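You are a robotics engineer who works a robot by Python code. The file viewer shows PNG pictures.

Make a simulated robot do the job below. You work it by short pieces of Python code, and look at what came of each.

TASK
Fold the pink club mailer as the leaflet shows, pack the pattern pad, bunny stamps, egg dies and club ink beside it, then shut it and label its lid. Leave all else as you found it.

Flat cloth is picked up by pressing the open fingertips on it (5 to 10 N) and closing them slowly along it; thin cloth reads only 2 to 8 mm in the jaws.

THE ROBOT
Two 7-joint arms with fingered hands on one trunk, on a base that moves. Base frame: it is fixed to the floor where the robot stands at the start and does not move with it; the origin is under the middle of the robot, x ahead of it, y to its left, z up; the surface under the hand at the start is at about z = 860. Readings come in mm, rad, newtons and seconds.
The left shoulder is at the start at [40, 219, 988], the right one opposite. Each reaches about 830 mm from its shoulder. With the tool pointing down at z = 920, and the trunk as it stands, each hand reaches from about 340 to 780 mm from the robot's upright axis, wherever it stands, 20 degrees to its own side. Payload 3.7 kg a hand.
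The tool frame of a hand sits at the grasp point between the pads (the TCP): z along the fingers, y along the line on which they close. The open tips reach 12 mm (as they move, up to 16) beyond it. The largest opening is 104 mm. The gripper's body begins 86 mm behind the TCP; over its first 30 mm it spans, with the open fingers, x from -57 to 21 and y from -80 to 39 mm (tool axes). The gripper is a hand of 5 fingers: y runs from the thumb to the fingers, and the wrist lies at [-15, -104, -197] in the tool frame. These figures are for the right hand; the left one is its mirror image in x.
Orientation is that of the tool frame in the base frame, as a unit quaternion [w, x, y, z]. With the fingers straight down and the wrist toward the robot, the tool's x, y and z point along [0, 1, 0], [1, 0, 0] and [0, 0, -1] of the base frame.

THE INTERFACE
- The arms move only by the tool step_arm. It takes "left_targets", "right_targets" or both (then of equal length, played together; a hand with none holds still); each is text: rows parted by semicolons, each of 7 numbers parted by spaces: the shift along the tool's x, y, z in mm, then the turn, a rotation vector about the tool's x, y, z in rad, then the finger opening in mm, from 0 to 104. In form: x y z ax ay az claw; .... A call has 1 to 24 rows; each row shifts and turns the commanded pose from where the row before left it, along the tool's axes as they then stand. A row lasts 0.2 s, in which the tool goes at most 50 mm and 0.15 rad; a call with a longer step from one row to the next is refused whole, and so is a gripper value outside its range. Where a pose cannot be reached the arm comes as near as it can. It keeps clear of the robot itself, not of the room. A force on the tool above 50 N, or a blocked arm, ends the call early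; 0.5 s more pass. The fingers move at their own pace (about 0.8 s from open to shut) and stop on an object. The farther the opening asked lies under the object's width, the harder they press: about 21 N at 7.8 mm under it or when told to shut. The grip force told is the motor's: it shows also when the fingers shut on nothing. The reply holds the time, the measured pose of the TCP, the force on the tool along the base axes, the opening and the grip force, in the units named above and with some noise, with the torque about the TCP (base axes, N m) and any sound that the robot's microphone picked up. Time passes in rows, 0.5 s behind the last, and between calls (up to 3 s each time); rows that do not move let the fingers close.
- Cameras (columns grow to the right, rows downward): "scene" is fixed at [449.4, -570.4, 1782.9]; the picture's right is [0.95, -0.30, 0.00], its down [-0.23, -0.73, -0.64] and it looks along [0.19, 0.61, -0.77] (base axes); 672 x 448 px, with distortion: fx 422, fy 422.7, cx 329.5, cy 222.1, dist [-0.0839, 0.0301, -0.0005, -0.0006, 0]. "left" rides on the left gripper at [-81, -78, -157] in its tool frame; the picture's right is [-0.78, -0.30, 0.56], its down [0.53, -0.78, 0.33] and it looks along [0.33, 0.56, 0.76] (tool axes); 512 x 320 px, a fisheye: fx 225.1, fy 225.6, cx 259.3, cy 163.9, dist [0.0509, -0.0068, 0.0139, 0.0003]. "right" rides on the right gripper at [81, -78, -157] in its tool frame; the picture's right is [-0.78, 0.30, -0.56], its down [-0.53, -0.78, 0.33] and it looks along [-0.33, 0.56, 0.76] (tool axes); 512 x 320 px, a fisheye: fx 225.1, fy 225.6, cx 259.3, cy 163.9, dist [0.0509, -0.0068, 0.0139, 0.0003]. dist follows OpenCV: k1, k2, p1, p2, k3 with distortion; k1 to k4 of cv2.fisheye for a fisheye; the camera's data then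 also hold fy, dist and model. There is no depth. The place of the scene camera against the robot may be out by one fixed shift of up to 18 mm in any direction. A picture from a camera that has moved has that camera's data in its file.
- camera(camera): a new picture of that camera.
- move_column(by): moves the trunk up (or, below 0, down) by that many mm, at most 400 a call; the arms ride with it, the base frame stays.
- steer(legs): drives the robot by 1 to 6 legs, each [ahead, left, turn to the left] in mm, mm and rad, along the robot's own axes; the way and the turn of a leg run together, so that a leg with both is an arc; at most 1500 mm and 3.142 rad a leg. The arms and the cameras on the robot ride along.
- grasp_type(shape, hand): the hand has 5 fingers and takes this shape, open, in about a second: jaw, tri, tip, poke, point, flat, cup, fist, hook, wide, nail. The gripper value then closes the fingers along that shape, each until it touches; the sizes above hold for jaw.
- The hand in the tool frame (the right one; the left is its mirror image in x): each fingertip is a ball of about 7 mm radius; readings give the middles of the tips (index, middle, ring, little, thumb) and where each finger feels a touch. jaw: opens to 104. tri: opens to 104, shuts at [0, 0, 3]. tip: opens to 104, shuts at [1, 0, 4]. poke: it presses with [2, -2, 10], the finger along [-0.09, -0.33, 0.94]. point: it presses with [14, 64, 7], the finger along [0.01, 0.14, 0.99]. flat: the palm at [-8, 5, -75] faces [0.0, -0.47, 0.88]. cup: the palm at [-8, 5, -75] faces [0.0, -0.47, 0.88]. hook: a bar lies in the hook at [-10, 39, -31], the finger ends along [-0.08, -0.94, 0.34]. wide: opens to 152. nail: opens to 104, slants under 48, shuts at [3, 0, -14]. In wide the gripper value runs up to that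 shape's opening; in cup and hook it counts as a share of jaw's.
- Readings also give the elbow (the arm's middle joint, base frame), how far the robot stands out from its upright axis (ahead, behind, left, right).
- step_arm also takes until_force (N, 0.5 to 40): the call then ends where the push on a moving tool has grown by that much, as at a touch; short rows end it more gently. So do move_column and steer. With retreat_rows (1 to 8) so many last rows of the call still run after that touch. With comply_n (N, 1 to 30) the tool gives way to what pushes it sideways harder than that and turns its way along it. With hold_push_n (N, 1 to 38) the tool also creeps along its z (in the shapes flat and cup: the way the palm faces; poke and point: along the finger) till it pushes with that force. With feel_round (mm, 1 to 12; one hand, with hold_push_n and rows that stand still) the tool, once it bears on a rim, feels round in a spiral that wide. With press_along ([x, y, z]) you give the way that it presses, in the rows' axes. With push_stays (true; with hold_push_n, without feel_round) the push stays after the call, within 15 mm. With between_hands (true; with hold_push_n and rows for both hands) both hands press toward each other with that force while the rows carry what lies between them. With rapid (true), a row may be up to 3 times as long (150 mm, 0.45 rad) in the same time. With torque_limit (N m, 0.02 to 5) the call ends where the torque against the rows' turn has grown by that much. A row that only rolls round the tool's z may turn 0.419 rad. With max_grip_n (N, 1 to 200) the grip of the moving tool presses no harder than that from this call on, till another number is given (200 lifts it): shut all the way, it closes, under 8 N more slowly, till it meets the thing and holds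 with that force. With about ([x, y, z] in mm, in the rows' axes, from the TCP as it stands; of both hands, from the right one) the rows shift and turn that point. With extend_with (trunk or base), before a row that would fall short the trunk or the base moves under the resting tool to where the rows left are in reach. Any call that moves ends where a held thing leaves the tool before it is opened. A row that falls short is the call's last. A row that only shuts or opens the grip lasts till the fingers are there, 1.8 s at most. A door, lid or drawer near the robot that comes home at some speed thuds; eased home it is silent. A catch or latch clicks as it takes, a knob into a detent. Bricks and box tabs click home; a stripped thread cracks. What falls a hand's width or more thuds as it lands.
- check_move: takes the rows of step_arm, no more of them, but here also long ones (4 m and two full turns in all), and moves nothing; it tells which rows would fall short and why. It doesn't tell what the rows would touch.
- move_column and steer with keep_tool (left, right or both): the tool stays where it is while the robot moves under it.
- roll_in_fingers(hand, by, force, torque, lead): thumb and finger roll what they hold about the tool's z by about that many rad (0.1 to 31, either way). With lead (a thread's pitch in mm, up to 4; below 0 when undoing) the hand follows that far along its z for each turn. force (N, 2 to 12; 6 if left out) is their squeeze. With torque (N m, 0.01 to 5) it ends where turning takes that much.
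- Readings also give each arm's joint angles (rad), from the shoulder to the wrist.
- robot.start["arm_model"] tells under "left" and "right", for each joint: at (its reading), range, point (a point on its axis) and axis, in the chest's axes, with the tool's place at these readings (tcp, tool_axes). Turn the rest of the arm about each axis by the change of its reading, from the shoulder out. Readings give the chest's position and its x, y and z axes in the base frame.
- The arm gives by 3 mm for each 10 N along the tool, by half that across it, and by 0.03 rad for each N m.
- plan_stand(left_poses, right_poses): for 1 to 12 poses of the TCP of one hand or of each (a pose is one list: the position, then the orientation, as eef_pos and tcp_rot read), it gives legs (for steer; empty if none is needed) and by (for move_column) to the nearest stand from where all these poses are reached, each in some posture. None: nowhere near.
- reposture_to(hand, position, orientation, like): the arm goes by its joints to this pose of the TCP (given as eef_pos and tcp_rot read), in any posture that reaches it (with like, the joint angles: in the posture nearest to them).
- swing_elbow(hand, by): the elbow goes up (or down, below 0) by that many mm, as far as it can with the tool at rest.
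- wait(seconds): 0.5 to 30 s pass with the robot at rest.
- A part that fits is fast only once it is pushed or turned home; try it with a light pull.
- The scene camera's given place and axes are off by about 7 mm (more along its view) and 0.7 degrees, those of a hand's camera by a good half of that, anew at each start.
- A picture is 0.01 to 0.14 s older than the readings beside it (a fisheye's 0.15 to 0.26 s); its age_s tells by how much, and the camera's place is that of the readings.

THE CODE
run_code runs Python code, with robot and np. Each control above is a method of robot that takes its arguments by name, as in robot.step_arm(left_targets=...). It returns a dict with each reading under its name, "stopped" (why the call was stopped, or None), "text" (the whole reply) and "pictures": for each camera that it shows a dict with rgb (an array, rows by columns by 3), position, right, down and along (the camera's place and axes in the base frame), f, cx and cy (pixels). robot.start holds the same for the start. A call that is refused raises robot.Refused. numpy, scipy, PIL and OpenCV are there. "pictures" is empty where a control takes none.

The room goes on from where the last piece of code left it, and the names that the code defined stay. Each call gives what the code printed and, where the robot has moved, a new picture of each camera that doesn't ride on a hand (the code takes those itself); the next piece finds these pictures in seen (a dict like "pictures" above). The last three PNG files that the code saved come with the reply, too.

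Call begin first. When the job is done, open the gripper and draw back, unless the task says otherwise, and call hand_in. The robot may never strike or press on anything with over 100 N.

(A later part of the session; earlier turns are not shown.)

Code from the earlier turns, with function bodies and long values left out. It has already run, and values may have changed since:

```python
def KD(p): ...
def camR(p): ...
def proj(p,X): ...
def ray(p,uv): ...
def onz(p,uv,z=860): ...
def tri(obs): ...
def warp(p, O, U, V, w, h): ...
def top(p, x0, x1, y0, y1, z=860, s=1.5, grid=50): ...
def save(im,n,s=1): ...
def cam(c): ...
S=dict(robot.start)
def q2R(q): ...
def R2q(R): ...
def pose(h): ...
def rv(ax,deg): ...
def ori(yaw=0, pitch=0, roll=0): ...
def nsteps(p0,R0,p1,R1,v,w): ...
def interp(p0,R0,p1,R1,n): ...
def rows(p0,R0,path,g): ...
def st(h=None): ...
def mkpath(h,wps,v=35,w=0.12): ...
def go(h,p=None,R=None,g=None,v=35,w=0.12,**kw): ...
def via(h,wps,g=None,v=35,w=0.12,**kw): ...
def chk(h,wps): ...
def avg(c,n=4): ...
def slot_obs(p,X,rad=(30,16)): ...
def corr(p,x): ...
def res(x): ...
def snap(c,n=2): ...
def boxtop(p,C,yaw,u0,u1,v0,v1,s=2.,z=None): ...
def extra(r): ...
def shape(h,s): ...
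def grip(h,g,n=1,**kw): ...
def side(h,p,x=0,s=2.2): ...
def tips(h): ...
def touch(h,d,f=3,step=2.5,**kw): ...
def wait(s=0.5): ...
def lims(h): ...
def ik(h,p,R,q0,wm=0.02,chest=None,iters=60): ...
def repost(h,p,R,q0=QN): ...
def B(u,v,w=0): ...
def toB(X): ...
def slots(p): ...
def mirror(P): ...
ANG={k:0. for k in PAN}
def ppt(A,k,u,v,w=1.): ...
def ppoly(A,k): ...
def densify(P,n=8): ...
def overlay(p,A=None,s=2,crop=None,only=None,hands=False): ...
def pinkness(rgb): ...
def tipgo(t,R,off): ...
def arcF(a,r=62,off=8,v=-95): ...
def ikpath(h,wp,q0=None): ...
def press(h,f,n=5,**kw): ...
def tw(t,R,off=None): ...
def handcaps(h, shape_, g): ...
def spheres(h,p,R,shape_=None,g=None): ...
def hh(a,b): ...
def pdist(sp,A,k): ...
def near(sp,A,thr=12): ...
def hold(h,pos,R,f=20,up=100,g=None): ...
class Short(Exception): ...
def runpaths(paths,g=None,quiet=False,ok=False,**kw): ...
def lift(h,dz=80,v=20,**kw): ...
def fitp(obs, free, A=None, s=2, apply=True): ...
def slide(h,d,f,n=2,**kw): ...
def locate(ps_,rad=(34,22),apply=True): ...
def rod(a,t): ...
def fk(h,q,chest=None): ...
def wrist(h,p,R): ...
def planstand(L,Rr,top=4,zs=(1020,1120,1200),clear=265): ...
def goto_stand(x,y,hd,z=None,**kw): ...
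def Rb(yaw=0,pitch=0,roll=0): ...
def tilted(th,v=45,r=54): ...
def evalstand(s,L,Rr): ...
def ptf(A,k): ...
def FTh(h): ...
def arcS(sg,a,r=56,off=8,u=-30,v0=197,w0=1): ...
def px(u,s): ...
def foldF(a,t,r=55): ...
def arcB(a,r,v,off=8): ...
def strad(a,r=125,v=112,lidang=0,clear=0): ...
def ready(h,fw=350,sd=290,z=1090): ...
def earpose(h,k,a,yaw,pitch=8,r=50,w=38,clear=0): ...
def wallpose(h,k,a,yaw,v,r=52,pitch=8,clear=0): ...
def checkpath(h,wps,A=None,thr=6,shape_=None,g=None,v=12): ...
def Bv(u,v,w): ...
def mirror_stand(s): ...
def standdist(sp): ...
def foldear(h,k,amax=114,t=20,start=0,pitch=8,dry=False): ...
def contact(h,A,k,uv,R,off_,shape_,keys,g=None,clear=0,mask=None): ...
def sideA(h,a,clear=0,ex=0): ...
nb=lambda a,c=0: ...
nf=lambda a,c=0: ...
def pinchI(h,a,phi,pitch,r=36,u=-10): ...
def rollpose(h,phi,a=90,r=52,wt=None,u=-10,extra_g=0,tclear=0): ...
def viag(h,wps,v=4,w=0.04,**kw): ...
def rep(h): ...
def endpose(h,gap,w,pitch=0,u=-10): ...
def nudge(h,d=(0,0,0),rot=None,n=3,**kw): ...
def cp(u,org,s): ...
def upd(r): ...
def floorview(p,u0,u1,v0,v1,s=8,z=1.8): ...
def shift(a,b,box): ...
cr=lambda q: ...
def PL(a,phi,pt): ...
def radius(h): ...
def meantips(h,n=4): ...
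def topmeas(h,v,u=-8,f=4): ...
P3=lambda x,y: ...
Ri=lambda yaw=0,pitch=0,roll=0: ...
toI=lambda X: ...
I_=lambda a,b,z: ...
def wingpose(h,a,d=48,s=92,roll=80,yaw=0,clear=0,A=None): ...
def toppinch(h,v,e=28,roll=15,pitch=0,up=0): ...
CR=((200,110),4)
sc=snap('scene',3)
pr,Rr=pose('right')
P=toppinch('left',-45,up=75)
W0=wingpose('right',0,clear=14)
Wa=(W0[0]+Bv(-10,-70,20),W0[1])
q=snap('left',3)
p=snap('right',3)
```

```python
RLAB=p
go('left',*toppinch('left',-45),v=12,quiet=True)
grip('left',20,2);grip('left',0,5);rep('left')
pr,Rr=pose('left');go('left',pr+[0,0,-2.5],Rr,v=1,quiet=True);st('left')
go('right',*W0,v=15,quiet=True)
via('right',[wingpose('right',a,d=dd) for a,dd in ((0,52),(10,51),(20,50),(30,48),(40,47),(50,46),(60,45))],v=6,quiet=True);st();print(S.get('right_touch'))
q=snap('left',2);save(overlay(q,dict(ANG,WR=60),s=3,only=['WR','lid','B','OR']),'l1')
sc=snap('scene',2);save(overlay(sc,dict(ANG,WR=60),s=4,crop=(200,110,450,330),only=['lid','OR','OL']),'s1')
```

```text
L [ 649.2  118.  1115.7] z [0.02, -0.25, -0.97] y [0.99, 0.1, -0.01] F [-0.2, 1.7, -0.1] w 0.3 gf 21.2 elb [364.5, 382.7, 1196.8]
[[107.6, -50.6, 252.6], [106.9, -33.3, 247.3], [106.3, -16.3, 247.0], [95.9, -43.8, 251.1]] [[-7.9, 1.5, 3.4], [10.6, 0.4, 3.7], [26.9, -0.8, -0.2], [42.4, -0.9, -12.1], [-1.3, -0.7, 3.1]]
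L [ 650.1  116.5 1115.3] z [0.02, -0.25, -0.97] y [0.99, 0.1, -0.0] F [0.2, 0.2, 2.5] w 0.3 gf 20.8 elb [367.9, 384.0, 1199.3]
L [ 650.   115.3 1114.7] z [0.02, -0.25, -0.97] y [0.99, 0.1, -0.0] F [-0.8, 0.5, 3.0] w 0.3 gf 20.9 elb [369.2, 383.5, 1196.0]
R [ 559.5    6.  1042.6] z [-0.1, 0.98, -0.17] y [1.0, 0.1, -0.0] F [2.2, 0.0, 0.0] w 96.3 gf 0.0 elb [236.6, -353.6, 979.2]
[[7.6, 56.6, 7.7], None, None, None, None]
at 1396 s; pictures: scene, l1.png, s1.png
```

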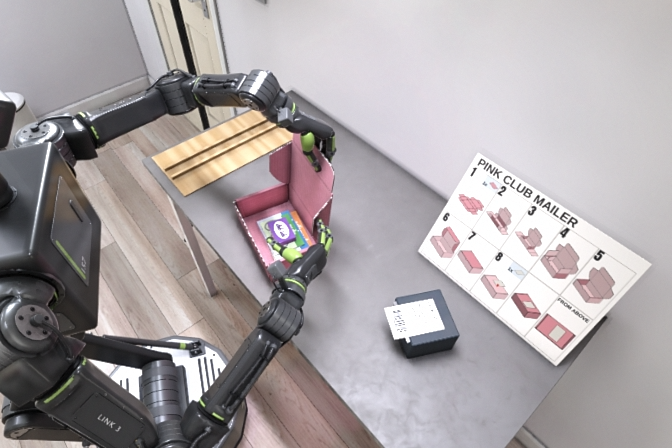

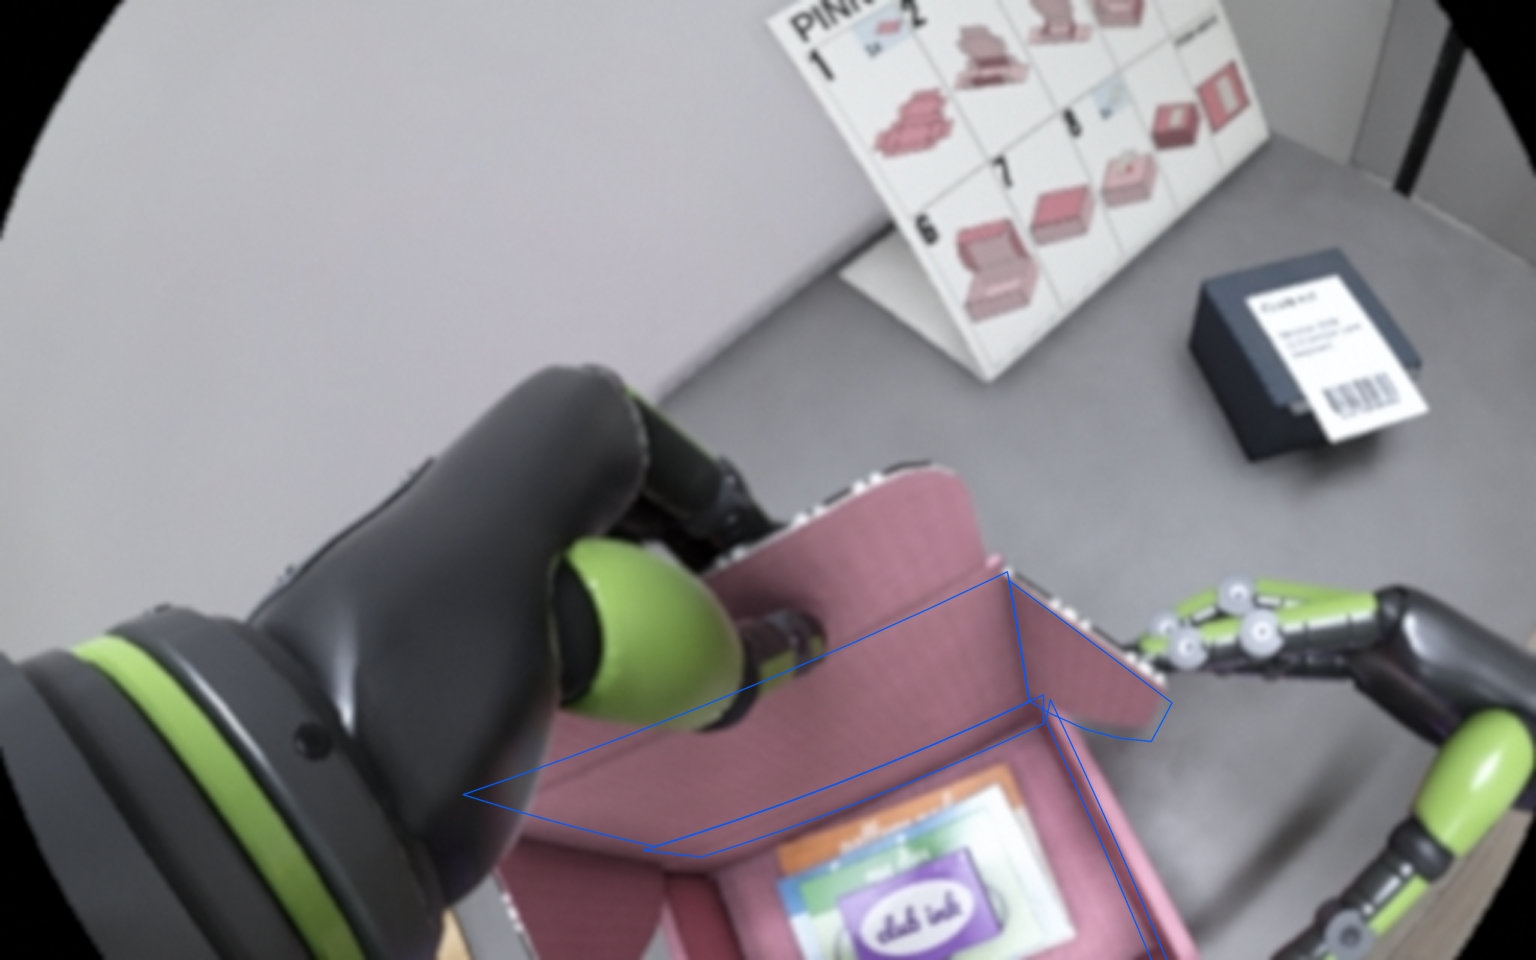

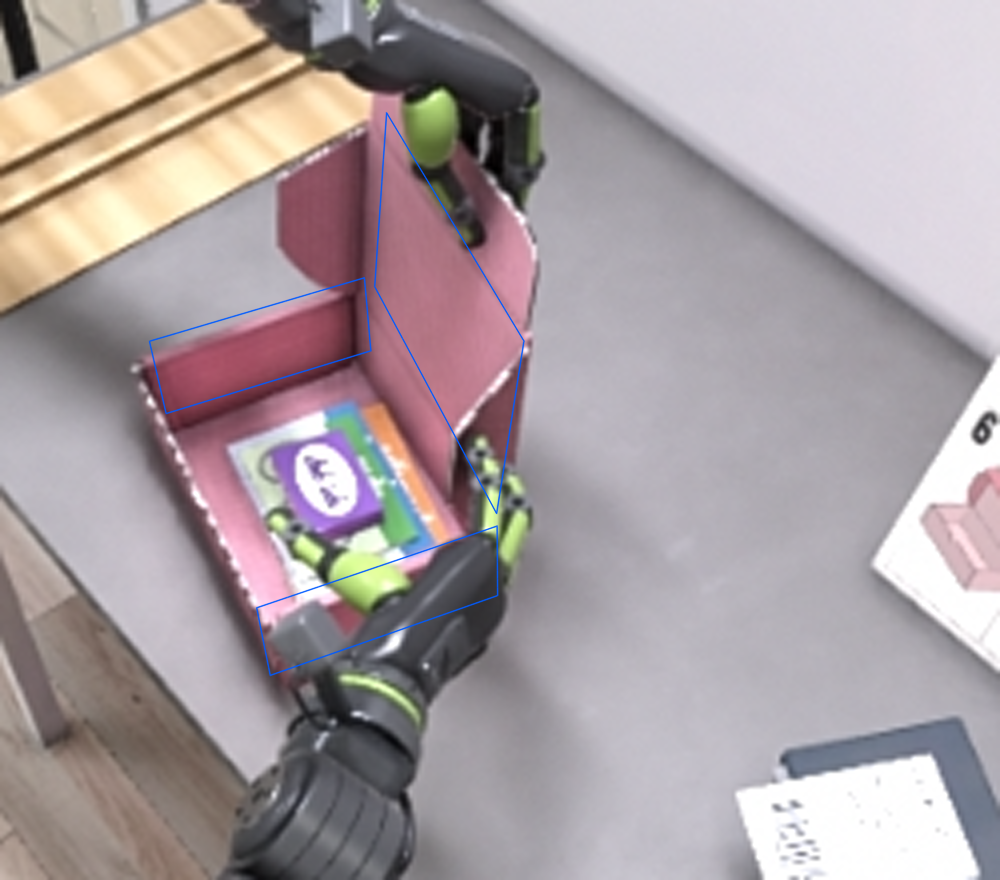

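```python
ANG['WR']=55
fitp([(q,'lid',(299.5,-109.5),(998,561)),(q,'WR',(271,-173),(1168,684)),(q,'B',(150.5,109.5),(668,870)),(q,'OR',((-78,-194),(78,-194)),(1190,945)),(q,'tuck',((367,85),(367,-85)),(830,505)),
 (sc,'F',(-150.5,117.5),(138,368))+CR,(sc,'WL',(271,173),(279,177))+CR,(sc,'lid',(299.5,109.5),(369,126))+CR,(sc,'WR',(271,-173),(455,430))+CR,(sc,'base',(-76,112.6),(178,430))+CR],['x','y','yaw','F','lid','tuck','WR'],s=3)
via('right',[wingpose('right',a,d=45) for a in (68,80,90,100,108)],v=5,quiet=True);st();print(S.get('right_touch'))
wait(20);p1=snap('left',2)
via('right',[wingpose('right',a,d=45) for a in (98,85,68)],v=5,quiet=True);wait(2);print(S.get('right_touch'))
pl,Rl=pose('right');go('right',pl+Bv(5,-70,15),Rl,v=20,quiet=True)
p=snap('right',3);q=snap('left',3);sc=snap('scene',3)
A=dict(ANG,WR=88)
save(overlay(p,A,s=3,only=['WR','lid','B']),'r1');save(overlay(q,A,s=3,only=['WR','lid','B']),'l1');save(overlay(sc,A,s=4,crop=(200,110,450,330),only=['lid']),'s1')
```

```text
{'x': 541.9, 'y': 140.7, 'yaw': 10.5, 'F': 87.7, 'lid': -2.5, 'tuck': -0.7, 'WR': 63.5} res [0.9, -0.9, -0.4, 0.6, -1.8, -1.8, -0.2, -0.0, -0.4, -1.0, -0.3, 0.3, -0.1, -2.1, 1.2, 1.3, -4.1, 1.9]
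L [ 650.2  115.9 1115.9] z [0.02, -0.25, -0.97] y [0.99, 0.1, -0.0] F [-1.3, 0.4, 4.0] w 0.3 gf 20.9 elb [369.2, 383.5, 1196.0]
R [ 549.    34.2 1043.4] z [-0.18, 0.97, -0.17] y [0.98, 0.18, 0.0] F [0.9, -2.2, 0.7] w 97.4 gf 0.0 elb [243.6, -334.8, 978.0]
[None, [-6.6, 62.4, 11.2], None, None, None]
None
at 1425 s; pictures: scene, r1.png, l1.png, s1.png
```

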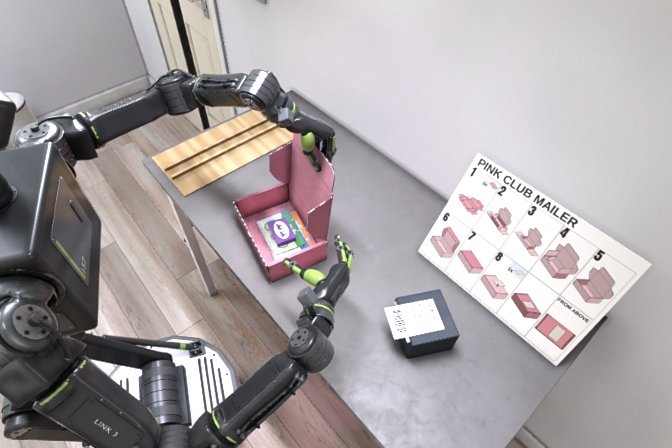

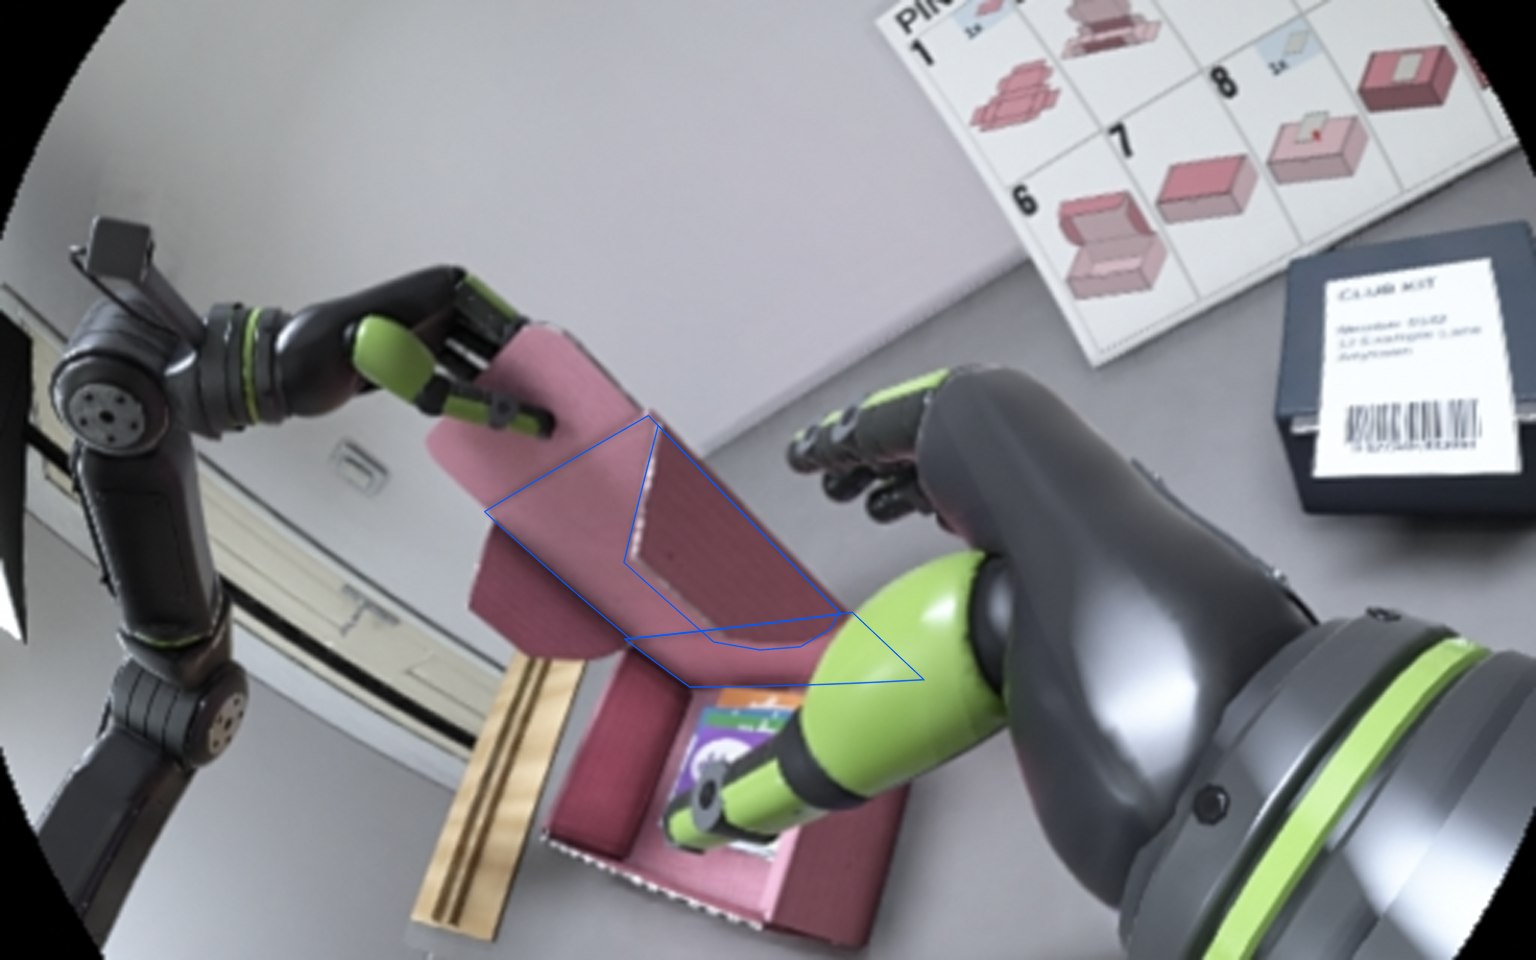

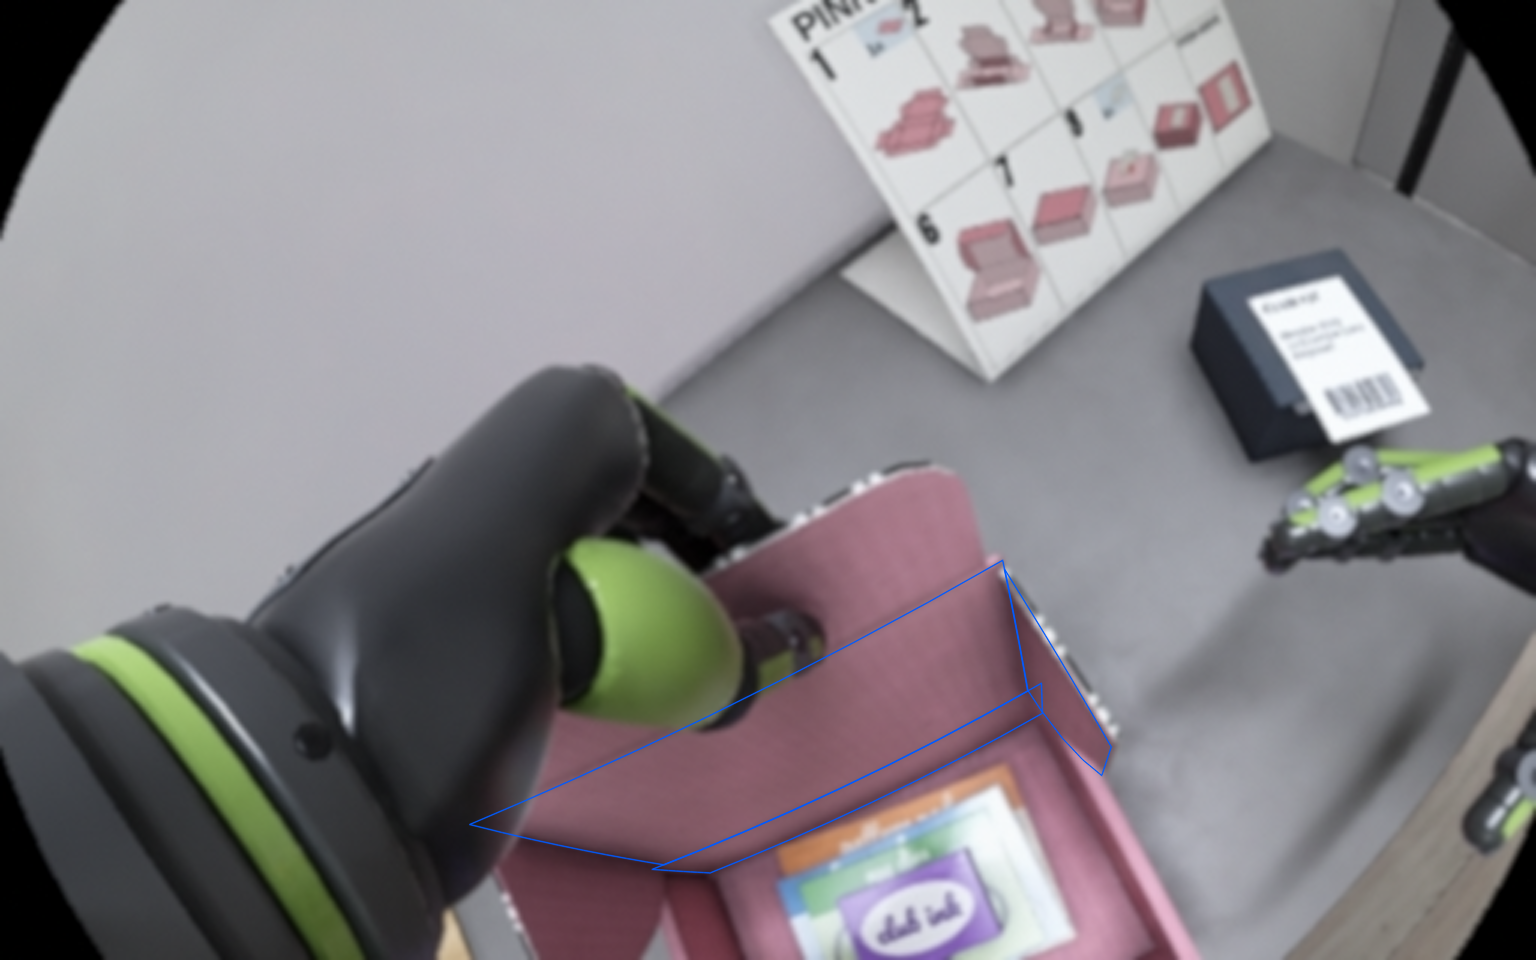

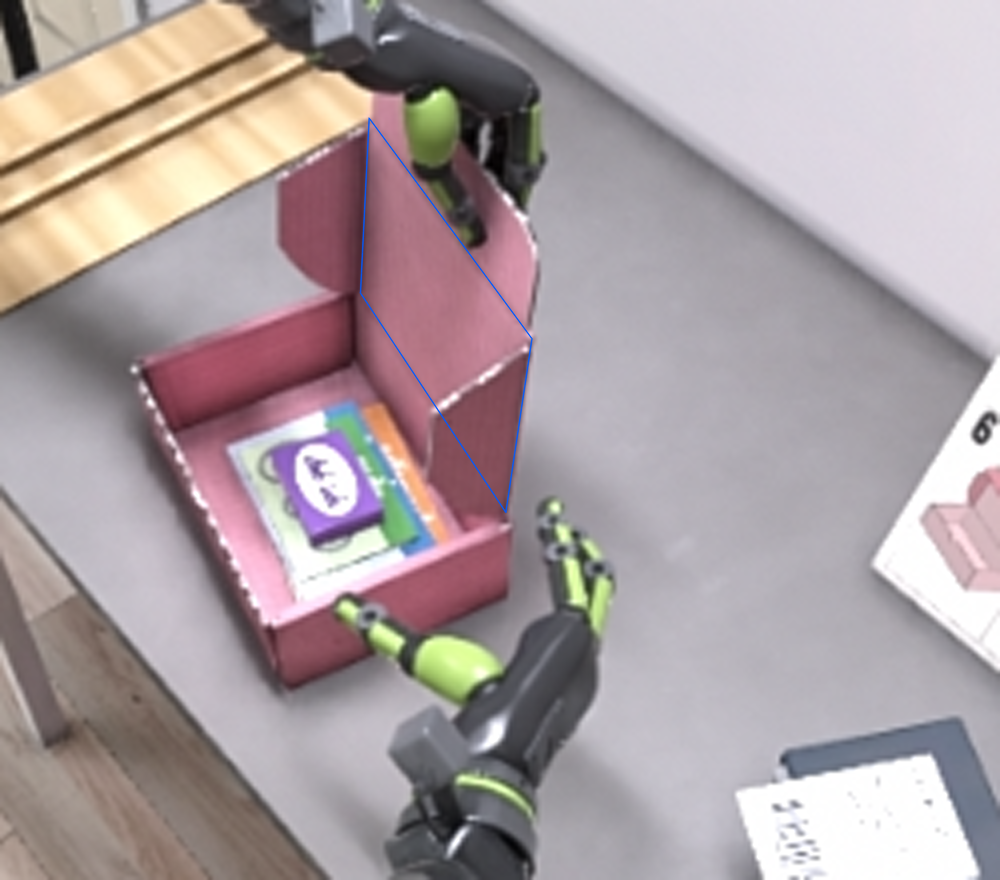

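```python
ANG['WR']=86
fitp([(q,'lid',(299.5,-109.5),(998,561)),(q,'WR',(271,-173),(1114,737)),(q,'B',(150.5,109.5),(668,870)),(q,'tuck',((367,85),(367,-85)),(830,505)),
 (p,'lid',(299.5,-109.5),(648,412)),(p,'WR',(271,-173),(634,557)),(p,'WL',(271,173),(470,607)),(p,'F',(-150.5,117.5),(545,836)),(p,'F',(-150.5,-117.5),(760,925)),(p,'OR',(-78,-119.5),(866,946)),(p,'base',(76,112.6),(693,689)),
 (sc,'F',(-150.5,117.5),(138,368))+CR,(sc,'WL',(271,173),(279,177))+CR,(sc,'WR',(271,-173),(434,412))+CR,(sc,'OR',(78,-119.5),(508,594))+CR,(sc,'OR',(78,-194),(510,522))+CR],['x','y','yaw','F','B','lid','tuck','WR','WL'],s=3)
def tuckpose(b,gam,e=45,v=-4,A=None):
    A=dict(ANG if A is None else A);A['tuck']=b
    wa=A['B']+A['lid']-90+b
    R=Rb(0,wa+gam)
    return ppt(A,'tuck',299.5+e,v)-R@np.array([0,0,3.3]),R
TS=[(0,5),(5,18),(20,22),(40,18),(60,8),(80,-4),(96,-12)]
for b,g_ in TS:
    P=tuckpose(b,g_);sp=spheres('left',*P,'jaw',0);print(b,toB(P[0]).round(),near(sp,dict(ANG,tuck=b)),hh(sp,spheres('right',*pose('right'))))
ikpath('left',[tuckpose(*t) for t in TS])
```

```text
{'x': 541.2, 'y': 138.7, 'yaw': 11.4, 'F': 86.8, 'B': 85.3, 'lid': -1.5, 'tuck': -0.9, 'WR': 86.3, 'WL': 96.0} res [0.9, -1.8, 0.9, -0.1, -0.9, -1.1, 0.0, 0.6, 0.2, -1.4, 0.2, -1.8, 0.2, -2.5, 0.3, -0.3, -1.6, -1.5, -0.9, -0.5, 0.6, -1.4, 0.3, -0.2, 1.7, -0.1, -0.5, 0.2, -0.0, -0.2, 0.6]
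0 [104.  -4. 270.] tuck -2@[43, 7, -14] | low 259 198.1
5 [ 99.  -4. 271.] tuck -7@[43, 7, -14] | low 258 197.9
20 [ 87.  -4. 269.] tuck -8@[43, 7, -14] | low 254 168.5
40 [ 72.  -4. 262.] tuck -7@[43, 7, -14] | low 246 134.3
60 [ 60.  -4. 251.] tuck -3@[43, 7, -14] | low 204 116.9
80 [ 53.  -4. 236.] tuck -1@[-6, 7, 4] | low 159 108.3
96 [ 51.  -4. 223.] tuck -1@[-6, 7, 4] | low 115 106.5
[ 644.1  155.4 1131.9] [1.78, 0.5, -1.49, 1.46, 1.17, -1.51, 1.14] err 0.0 0.0 m 0.5 [ 366.9  377.2 1271.4]
[ 639.3  154.4 1132. ] [1.69, 0.58, -1.46, 1.77, 0.78, -1.52, 1.35] err 0.0 0.0 m 0.48 [ 359.5  400.2 1243.9]
[ 626.9  151.9 1130.3] [1.34, 0.58, -1.23, 2.01, 0.2, -1.66, 1.32] err 0.0 0.0 m 0.35 [ 355.6  401.  1153.3]
[ 612.2  148.9 1123.3] [0.67, 0.28, -0.7, 2.12, -0.53, -1.42, 0.82] err 0.0 0.0 m 0.4 [287.9 319.7 976.2]
[ 600.8  146.6 1112. ] [0.48, 0.26, -0.69, 2.12, -0.81, -1.19, 0.9] err 0.0 0.0 m 0.39 [242.5 311.7 941.3]
[ 593.9  145.2 1097.6] [0.39, 0.29, -0.73, 2.08, -1.07, -1.07, 1.1] err 0.0 0.0 m 0.44 [215.5 320.7 929.5]
[ 592.   144.8 1084.7] [0.35, 0.33, -0.77, 1.98, -1.33, -1.02, 1.35] err 0.0 0.0 m 0.53 [203.3 331.6 927.4]
at 1425 s; pictures: none, as the robot has not moved
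```

```python
grip('left',20,2);grip('left',36,2)
P=tuckpose(0,0);go('left',*P,v=8,w=0.06,quiet=True);rep('left')
grip('left',16,2);grip('left',0,4);rep('left')
via('left',[tuckpose(*t) for t in [(5,10),(20,14),(40,12),(58,6)]],v=5,w=0.07,quiet=True);rep('left');print(S['left_joint angles'])
p=snap('right',2);save(overlay(p,dict(ANG,tuck=58),s=3,only=['tuck','lid','B','F']),'r1')
```

```text
L [ 645.6  155.6 1130.8] z [-0.1, -0.03, -0.99] y [0.97, 0.2, -0.1] F [0.4, -0.1, 0.0] w 36.3 gf 0.0 elb [377.1, 358.5, 1233.1]
[[129.8, -10.6, 262.8], [130.1, 7.9, 261.7], [132.1, 24.4, 266.6], [78.7, -4.3, 268.6]] None
L [ 645.8  155.3 1130.5] z [-0.1, -0.03, -0.99] y [0.98, 0.19, -0.1] F [-0.7, 0.8, -0.4] w 0.1 gf 21.7 elb [376.7, 362.2, 1234.5]
[[110.2, -9.4, 265.1], [110.4, 6.2, 264.0], [109.8, 24.3, 266.4], [98.5, -5.3, 267.1]] [[-5.2, 1.4, 3.4], [9.8, 0.5, 3.5], [26.4, -0.7, 0.6], [41.8, -2.1, -12.2], [0.0, -2.1, 1.9]]
L [ 598.   145.9 1119.7] z [0.83, 0.17, -0.54] y [0.53, 0.1, 0.84] F [-1.0, -1.3, 7.1] w 0.1 gf 20.7 elb [351.6, 407.1, 1173.1]
[[65.7, -6.9, 264.0], [63.3, 6.8, 262.4], [59.3, 22.8, 261.6], [56.2, -4.3, 254.2]] [[-3.5, 5.4, 1.9], [9.1, 1.5, 1.9], [26.0, -1.0, -1.6], None, [1.0, -0.7, 2.5]]
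[1.456, 0.604, -1.684, 2.149, -0.241, -1.765, 1.655]
at 1438 s; pictures: scene, r1.png
```

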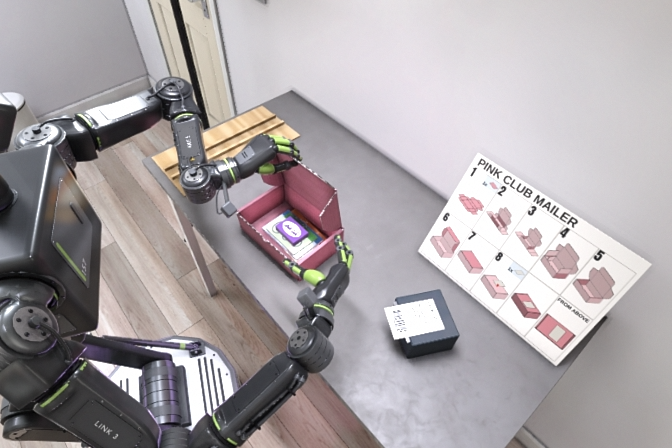

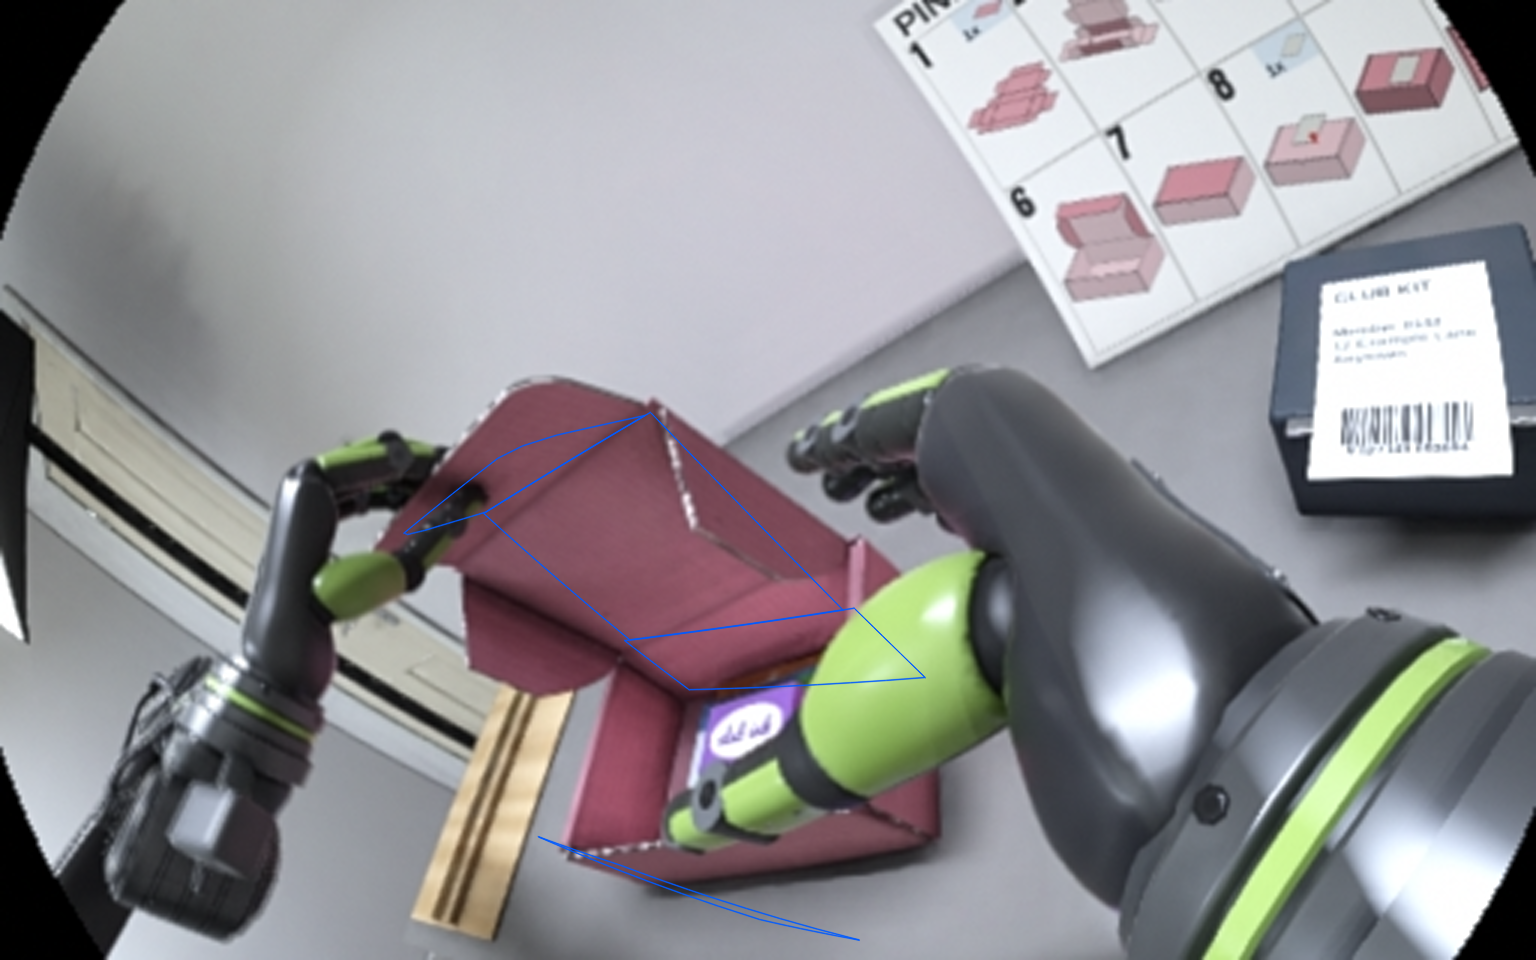

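```python
sc=snap('scene',3);save(sc['rgb'][110:330,180:450],'s1',4)
q=snap('left',3);save(q['rgb'],'l1',3)
p=snap('right',3);st()
```

```text
L [ 598.   145.9 1119.7] z [0.83, 0.17, -0.54] y [0.53, 0.1, 0.84] F [-1.0, -1.3, 7.1] w 0.1 gf 20.7 elb [351.6, 407.1, 1173.1]
R [ 577.9  -67.  1057.1] z [-0.18, 0.97, -0.17] y [0.98, 0.18, 0.0] F [-0.7, 0.3, -0.1] w 96.4 gf 0.0 elb [244.1, -370.1, 994.6]
at 1441 s; pictures: s1.png, l1.png
```

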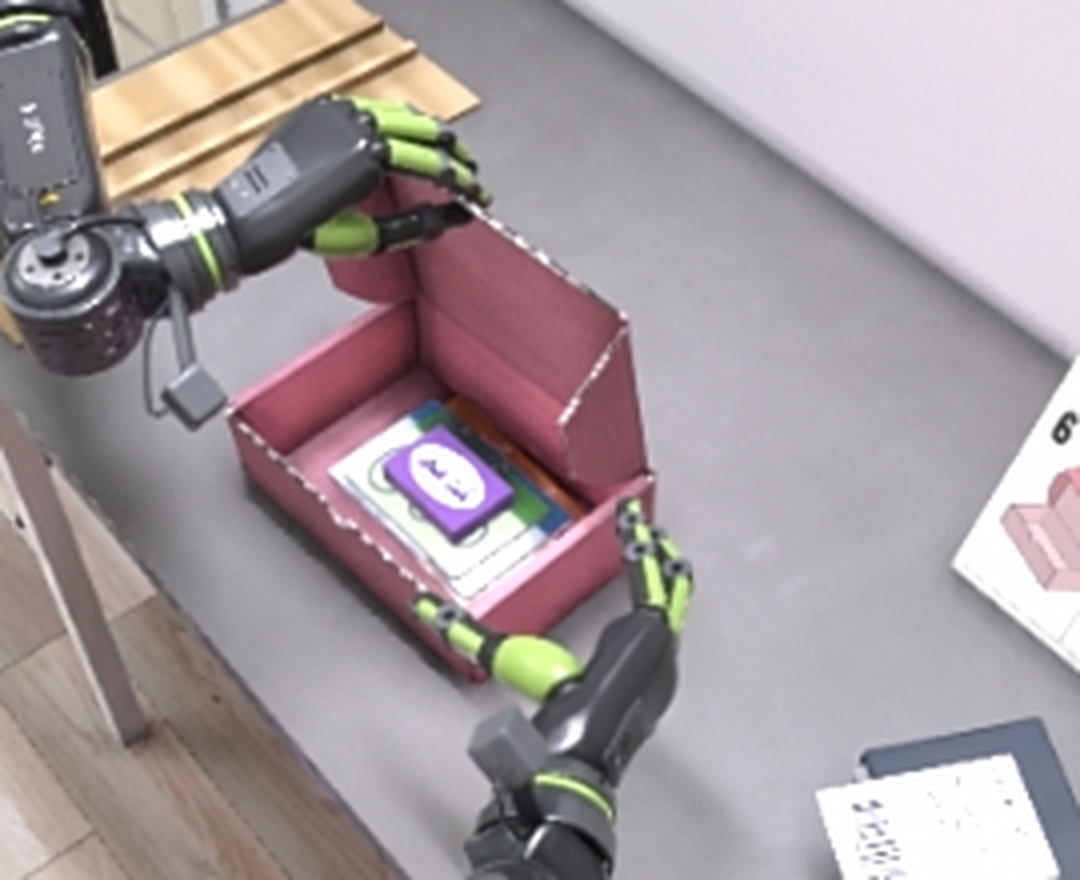

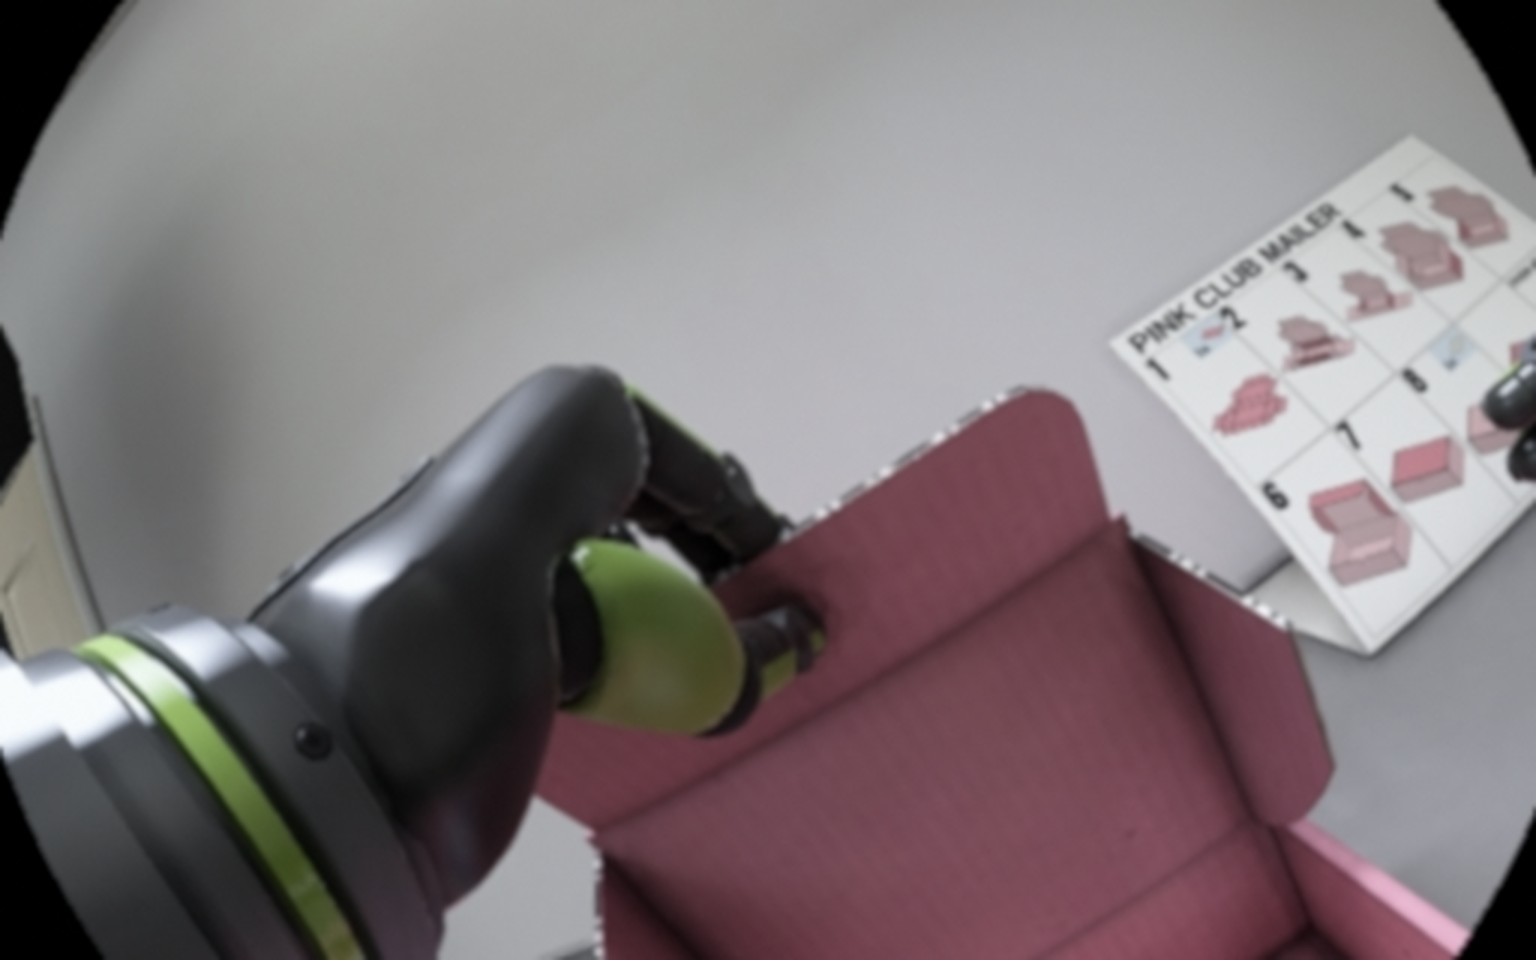

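```python
CR2=((180,110),4)
obs=[(q,'lid',(299.5,-109.5),(1122,517)),(q,'lid',(299.5,109.5),(592,838)),(q,'WR',(271,-173),(1291,628)),(q,'tuck',((367,85),(367,-85)),(900,462)),(q,'base',(76,-112.6),(1308,930)),
(p,'lid',(299.5,-109.5),(655,402)),(p,'WR',(271,-173),(695,526)),(p,'F',(-150.5,117.5),(566,855)),(p,'OR',(-78,-119.5),(936,838)),(p,'B',(150.5,-117.5),(860,540)),
(sc,'F',(-150.5,117.5),(230,411))+CR2,(sc,'OR',(-78,-119.5),(480,680))+CR2,(sc,'B',(150.5,-117.5),(652,477))+CR2,(sc,'lid',(299.5,-109.5),(626,317))+CR2,(sc,'WR',(271,-173),(562,420))+CR2,(sc,'base',(76,112.6),(420,365))+CR2]
fitp(obs,['x','y','yaw','tilt','B','lid','tuck'],A=dict(ANG,tuck=30,tilt=5),s=3)
save(overlay(sc,s=4,crop=(180,110,450,330)),'s1');save(overlay(p,s=3),'r1')
```

```text
{'x': 568.9, 'y': 133.0, 'yaw': 27.3, 'tilt': -0.9, 'B': 87.6, 'lid': 9.0, 'tuck': 25.7} res [1.3, -0.5, -0.5, 0.7, -1.1, 0.2, -0.0, 1.3, -2.1, -0.9, -1.3, -2.1, 0.6, -1.3, -0.4, 0.8, -0.5, -1.5, -1.3, -0.7, 0.1, -0.3, 1.7, 0.3, -1.0, 0.3, 0.5, -1.0, 0.1, 0.3, 0.0]
at 1441 s; pictures: s1.png, r1.png
```

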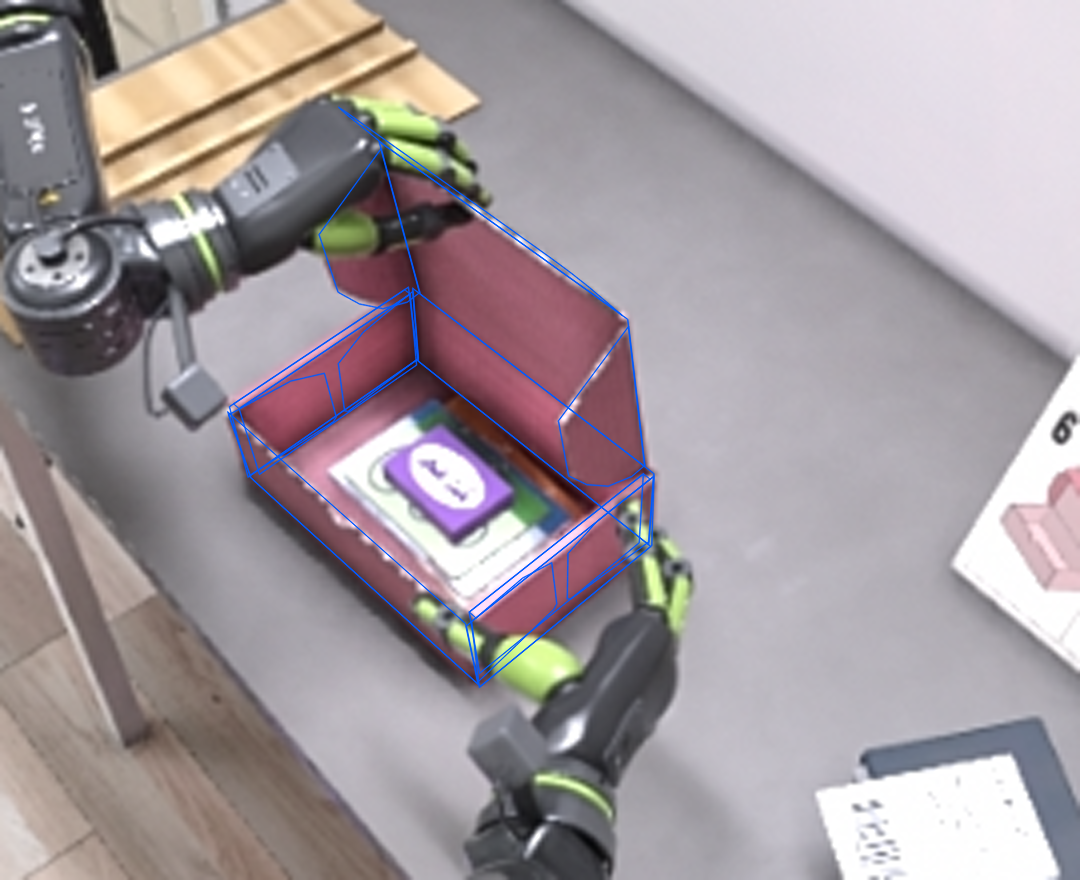

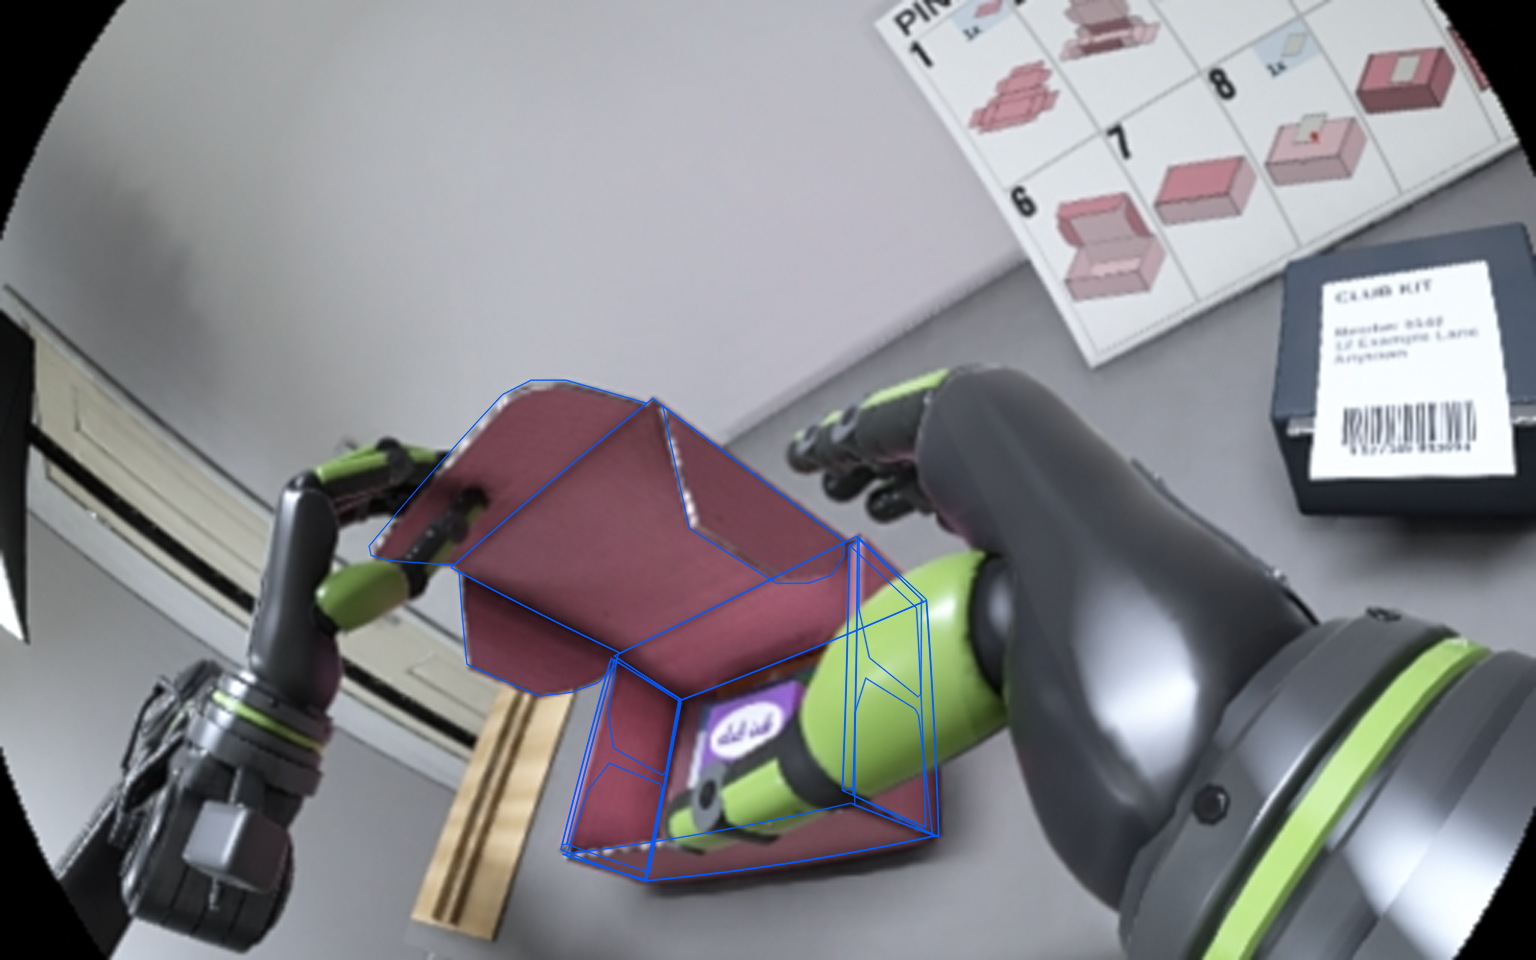

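```python
ANG['tilt']=0
def inpanel(X,k,A=None):
    R,t=ptf(ANG if A is None else A,k);return (toB(X)-t)@R
pl,Rl=pose('left');pc=pl+Rl@[0,0,3.3];e0=inpanel(pc,'tuck');print(e0)
def tp2(b,lid,pitch,yaw=11.4,dz=0):
    A=dict(ANG,tuck=b,lid=lid);R=ori(yaw,pitch)
    return ppt(A,'tuck',e0[0],e0[1])-R@np.array([0,0,3.3])+[0,0,dz],R
print(tp2(26,9,57)[0],pl)
via('left',[tp2(40,4,61,dz=-7),tp2(55,0,65,dz=-6),tp2(68,-3,70,dz=-5)],v=4,w=0.05,quiet=True);st('left');print(S['left_joint angles'],inpanel(pose('left')[0],'tuck',dict(ANG,tuck=68,lid=-3)))
p=snap('right',2);save(overlay(p,dict(ANG,tuck=68,lid=-3),s=3,only=['tuck','lid','B','F']),'r1')
```

```text
[343.4  -2.7   6.8]
[ 602.1  148.  1122.7] [ 598.   145.9 1119.7]
L [ 616.7  155.6 1099.1] z [0.92, 0.19, -0.33] y [0.33, 0.06, 0.94] F [-2.1, -0.1, 6.9] w 0.1 gf 21.3 elb [350.1, 406.6, 1147.1]
[1.37, 0.595, -1.812, 2.011, -0.588, -1.738, 1.772] [342.8  -1.9   6.7]
at 1445 s; pictures: scene, r1.png
```

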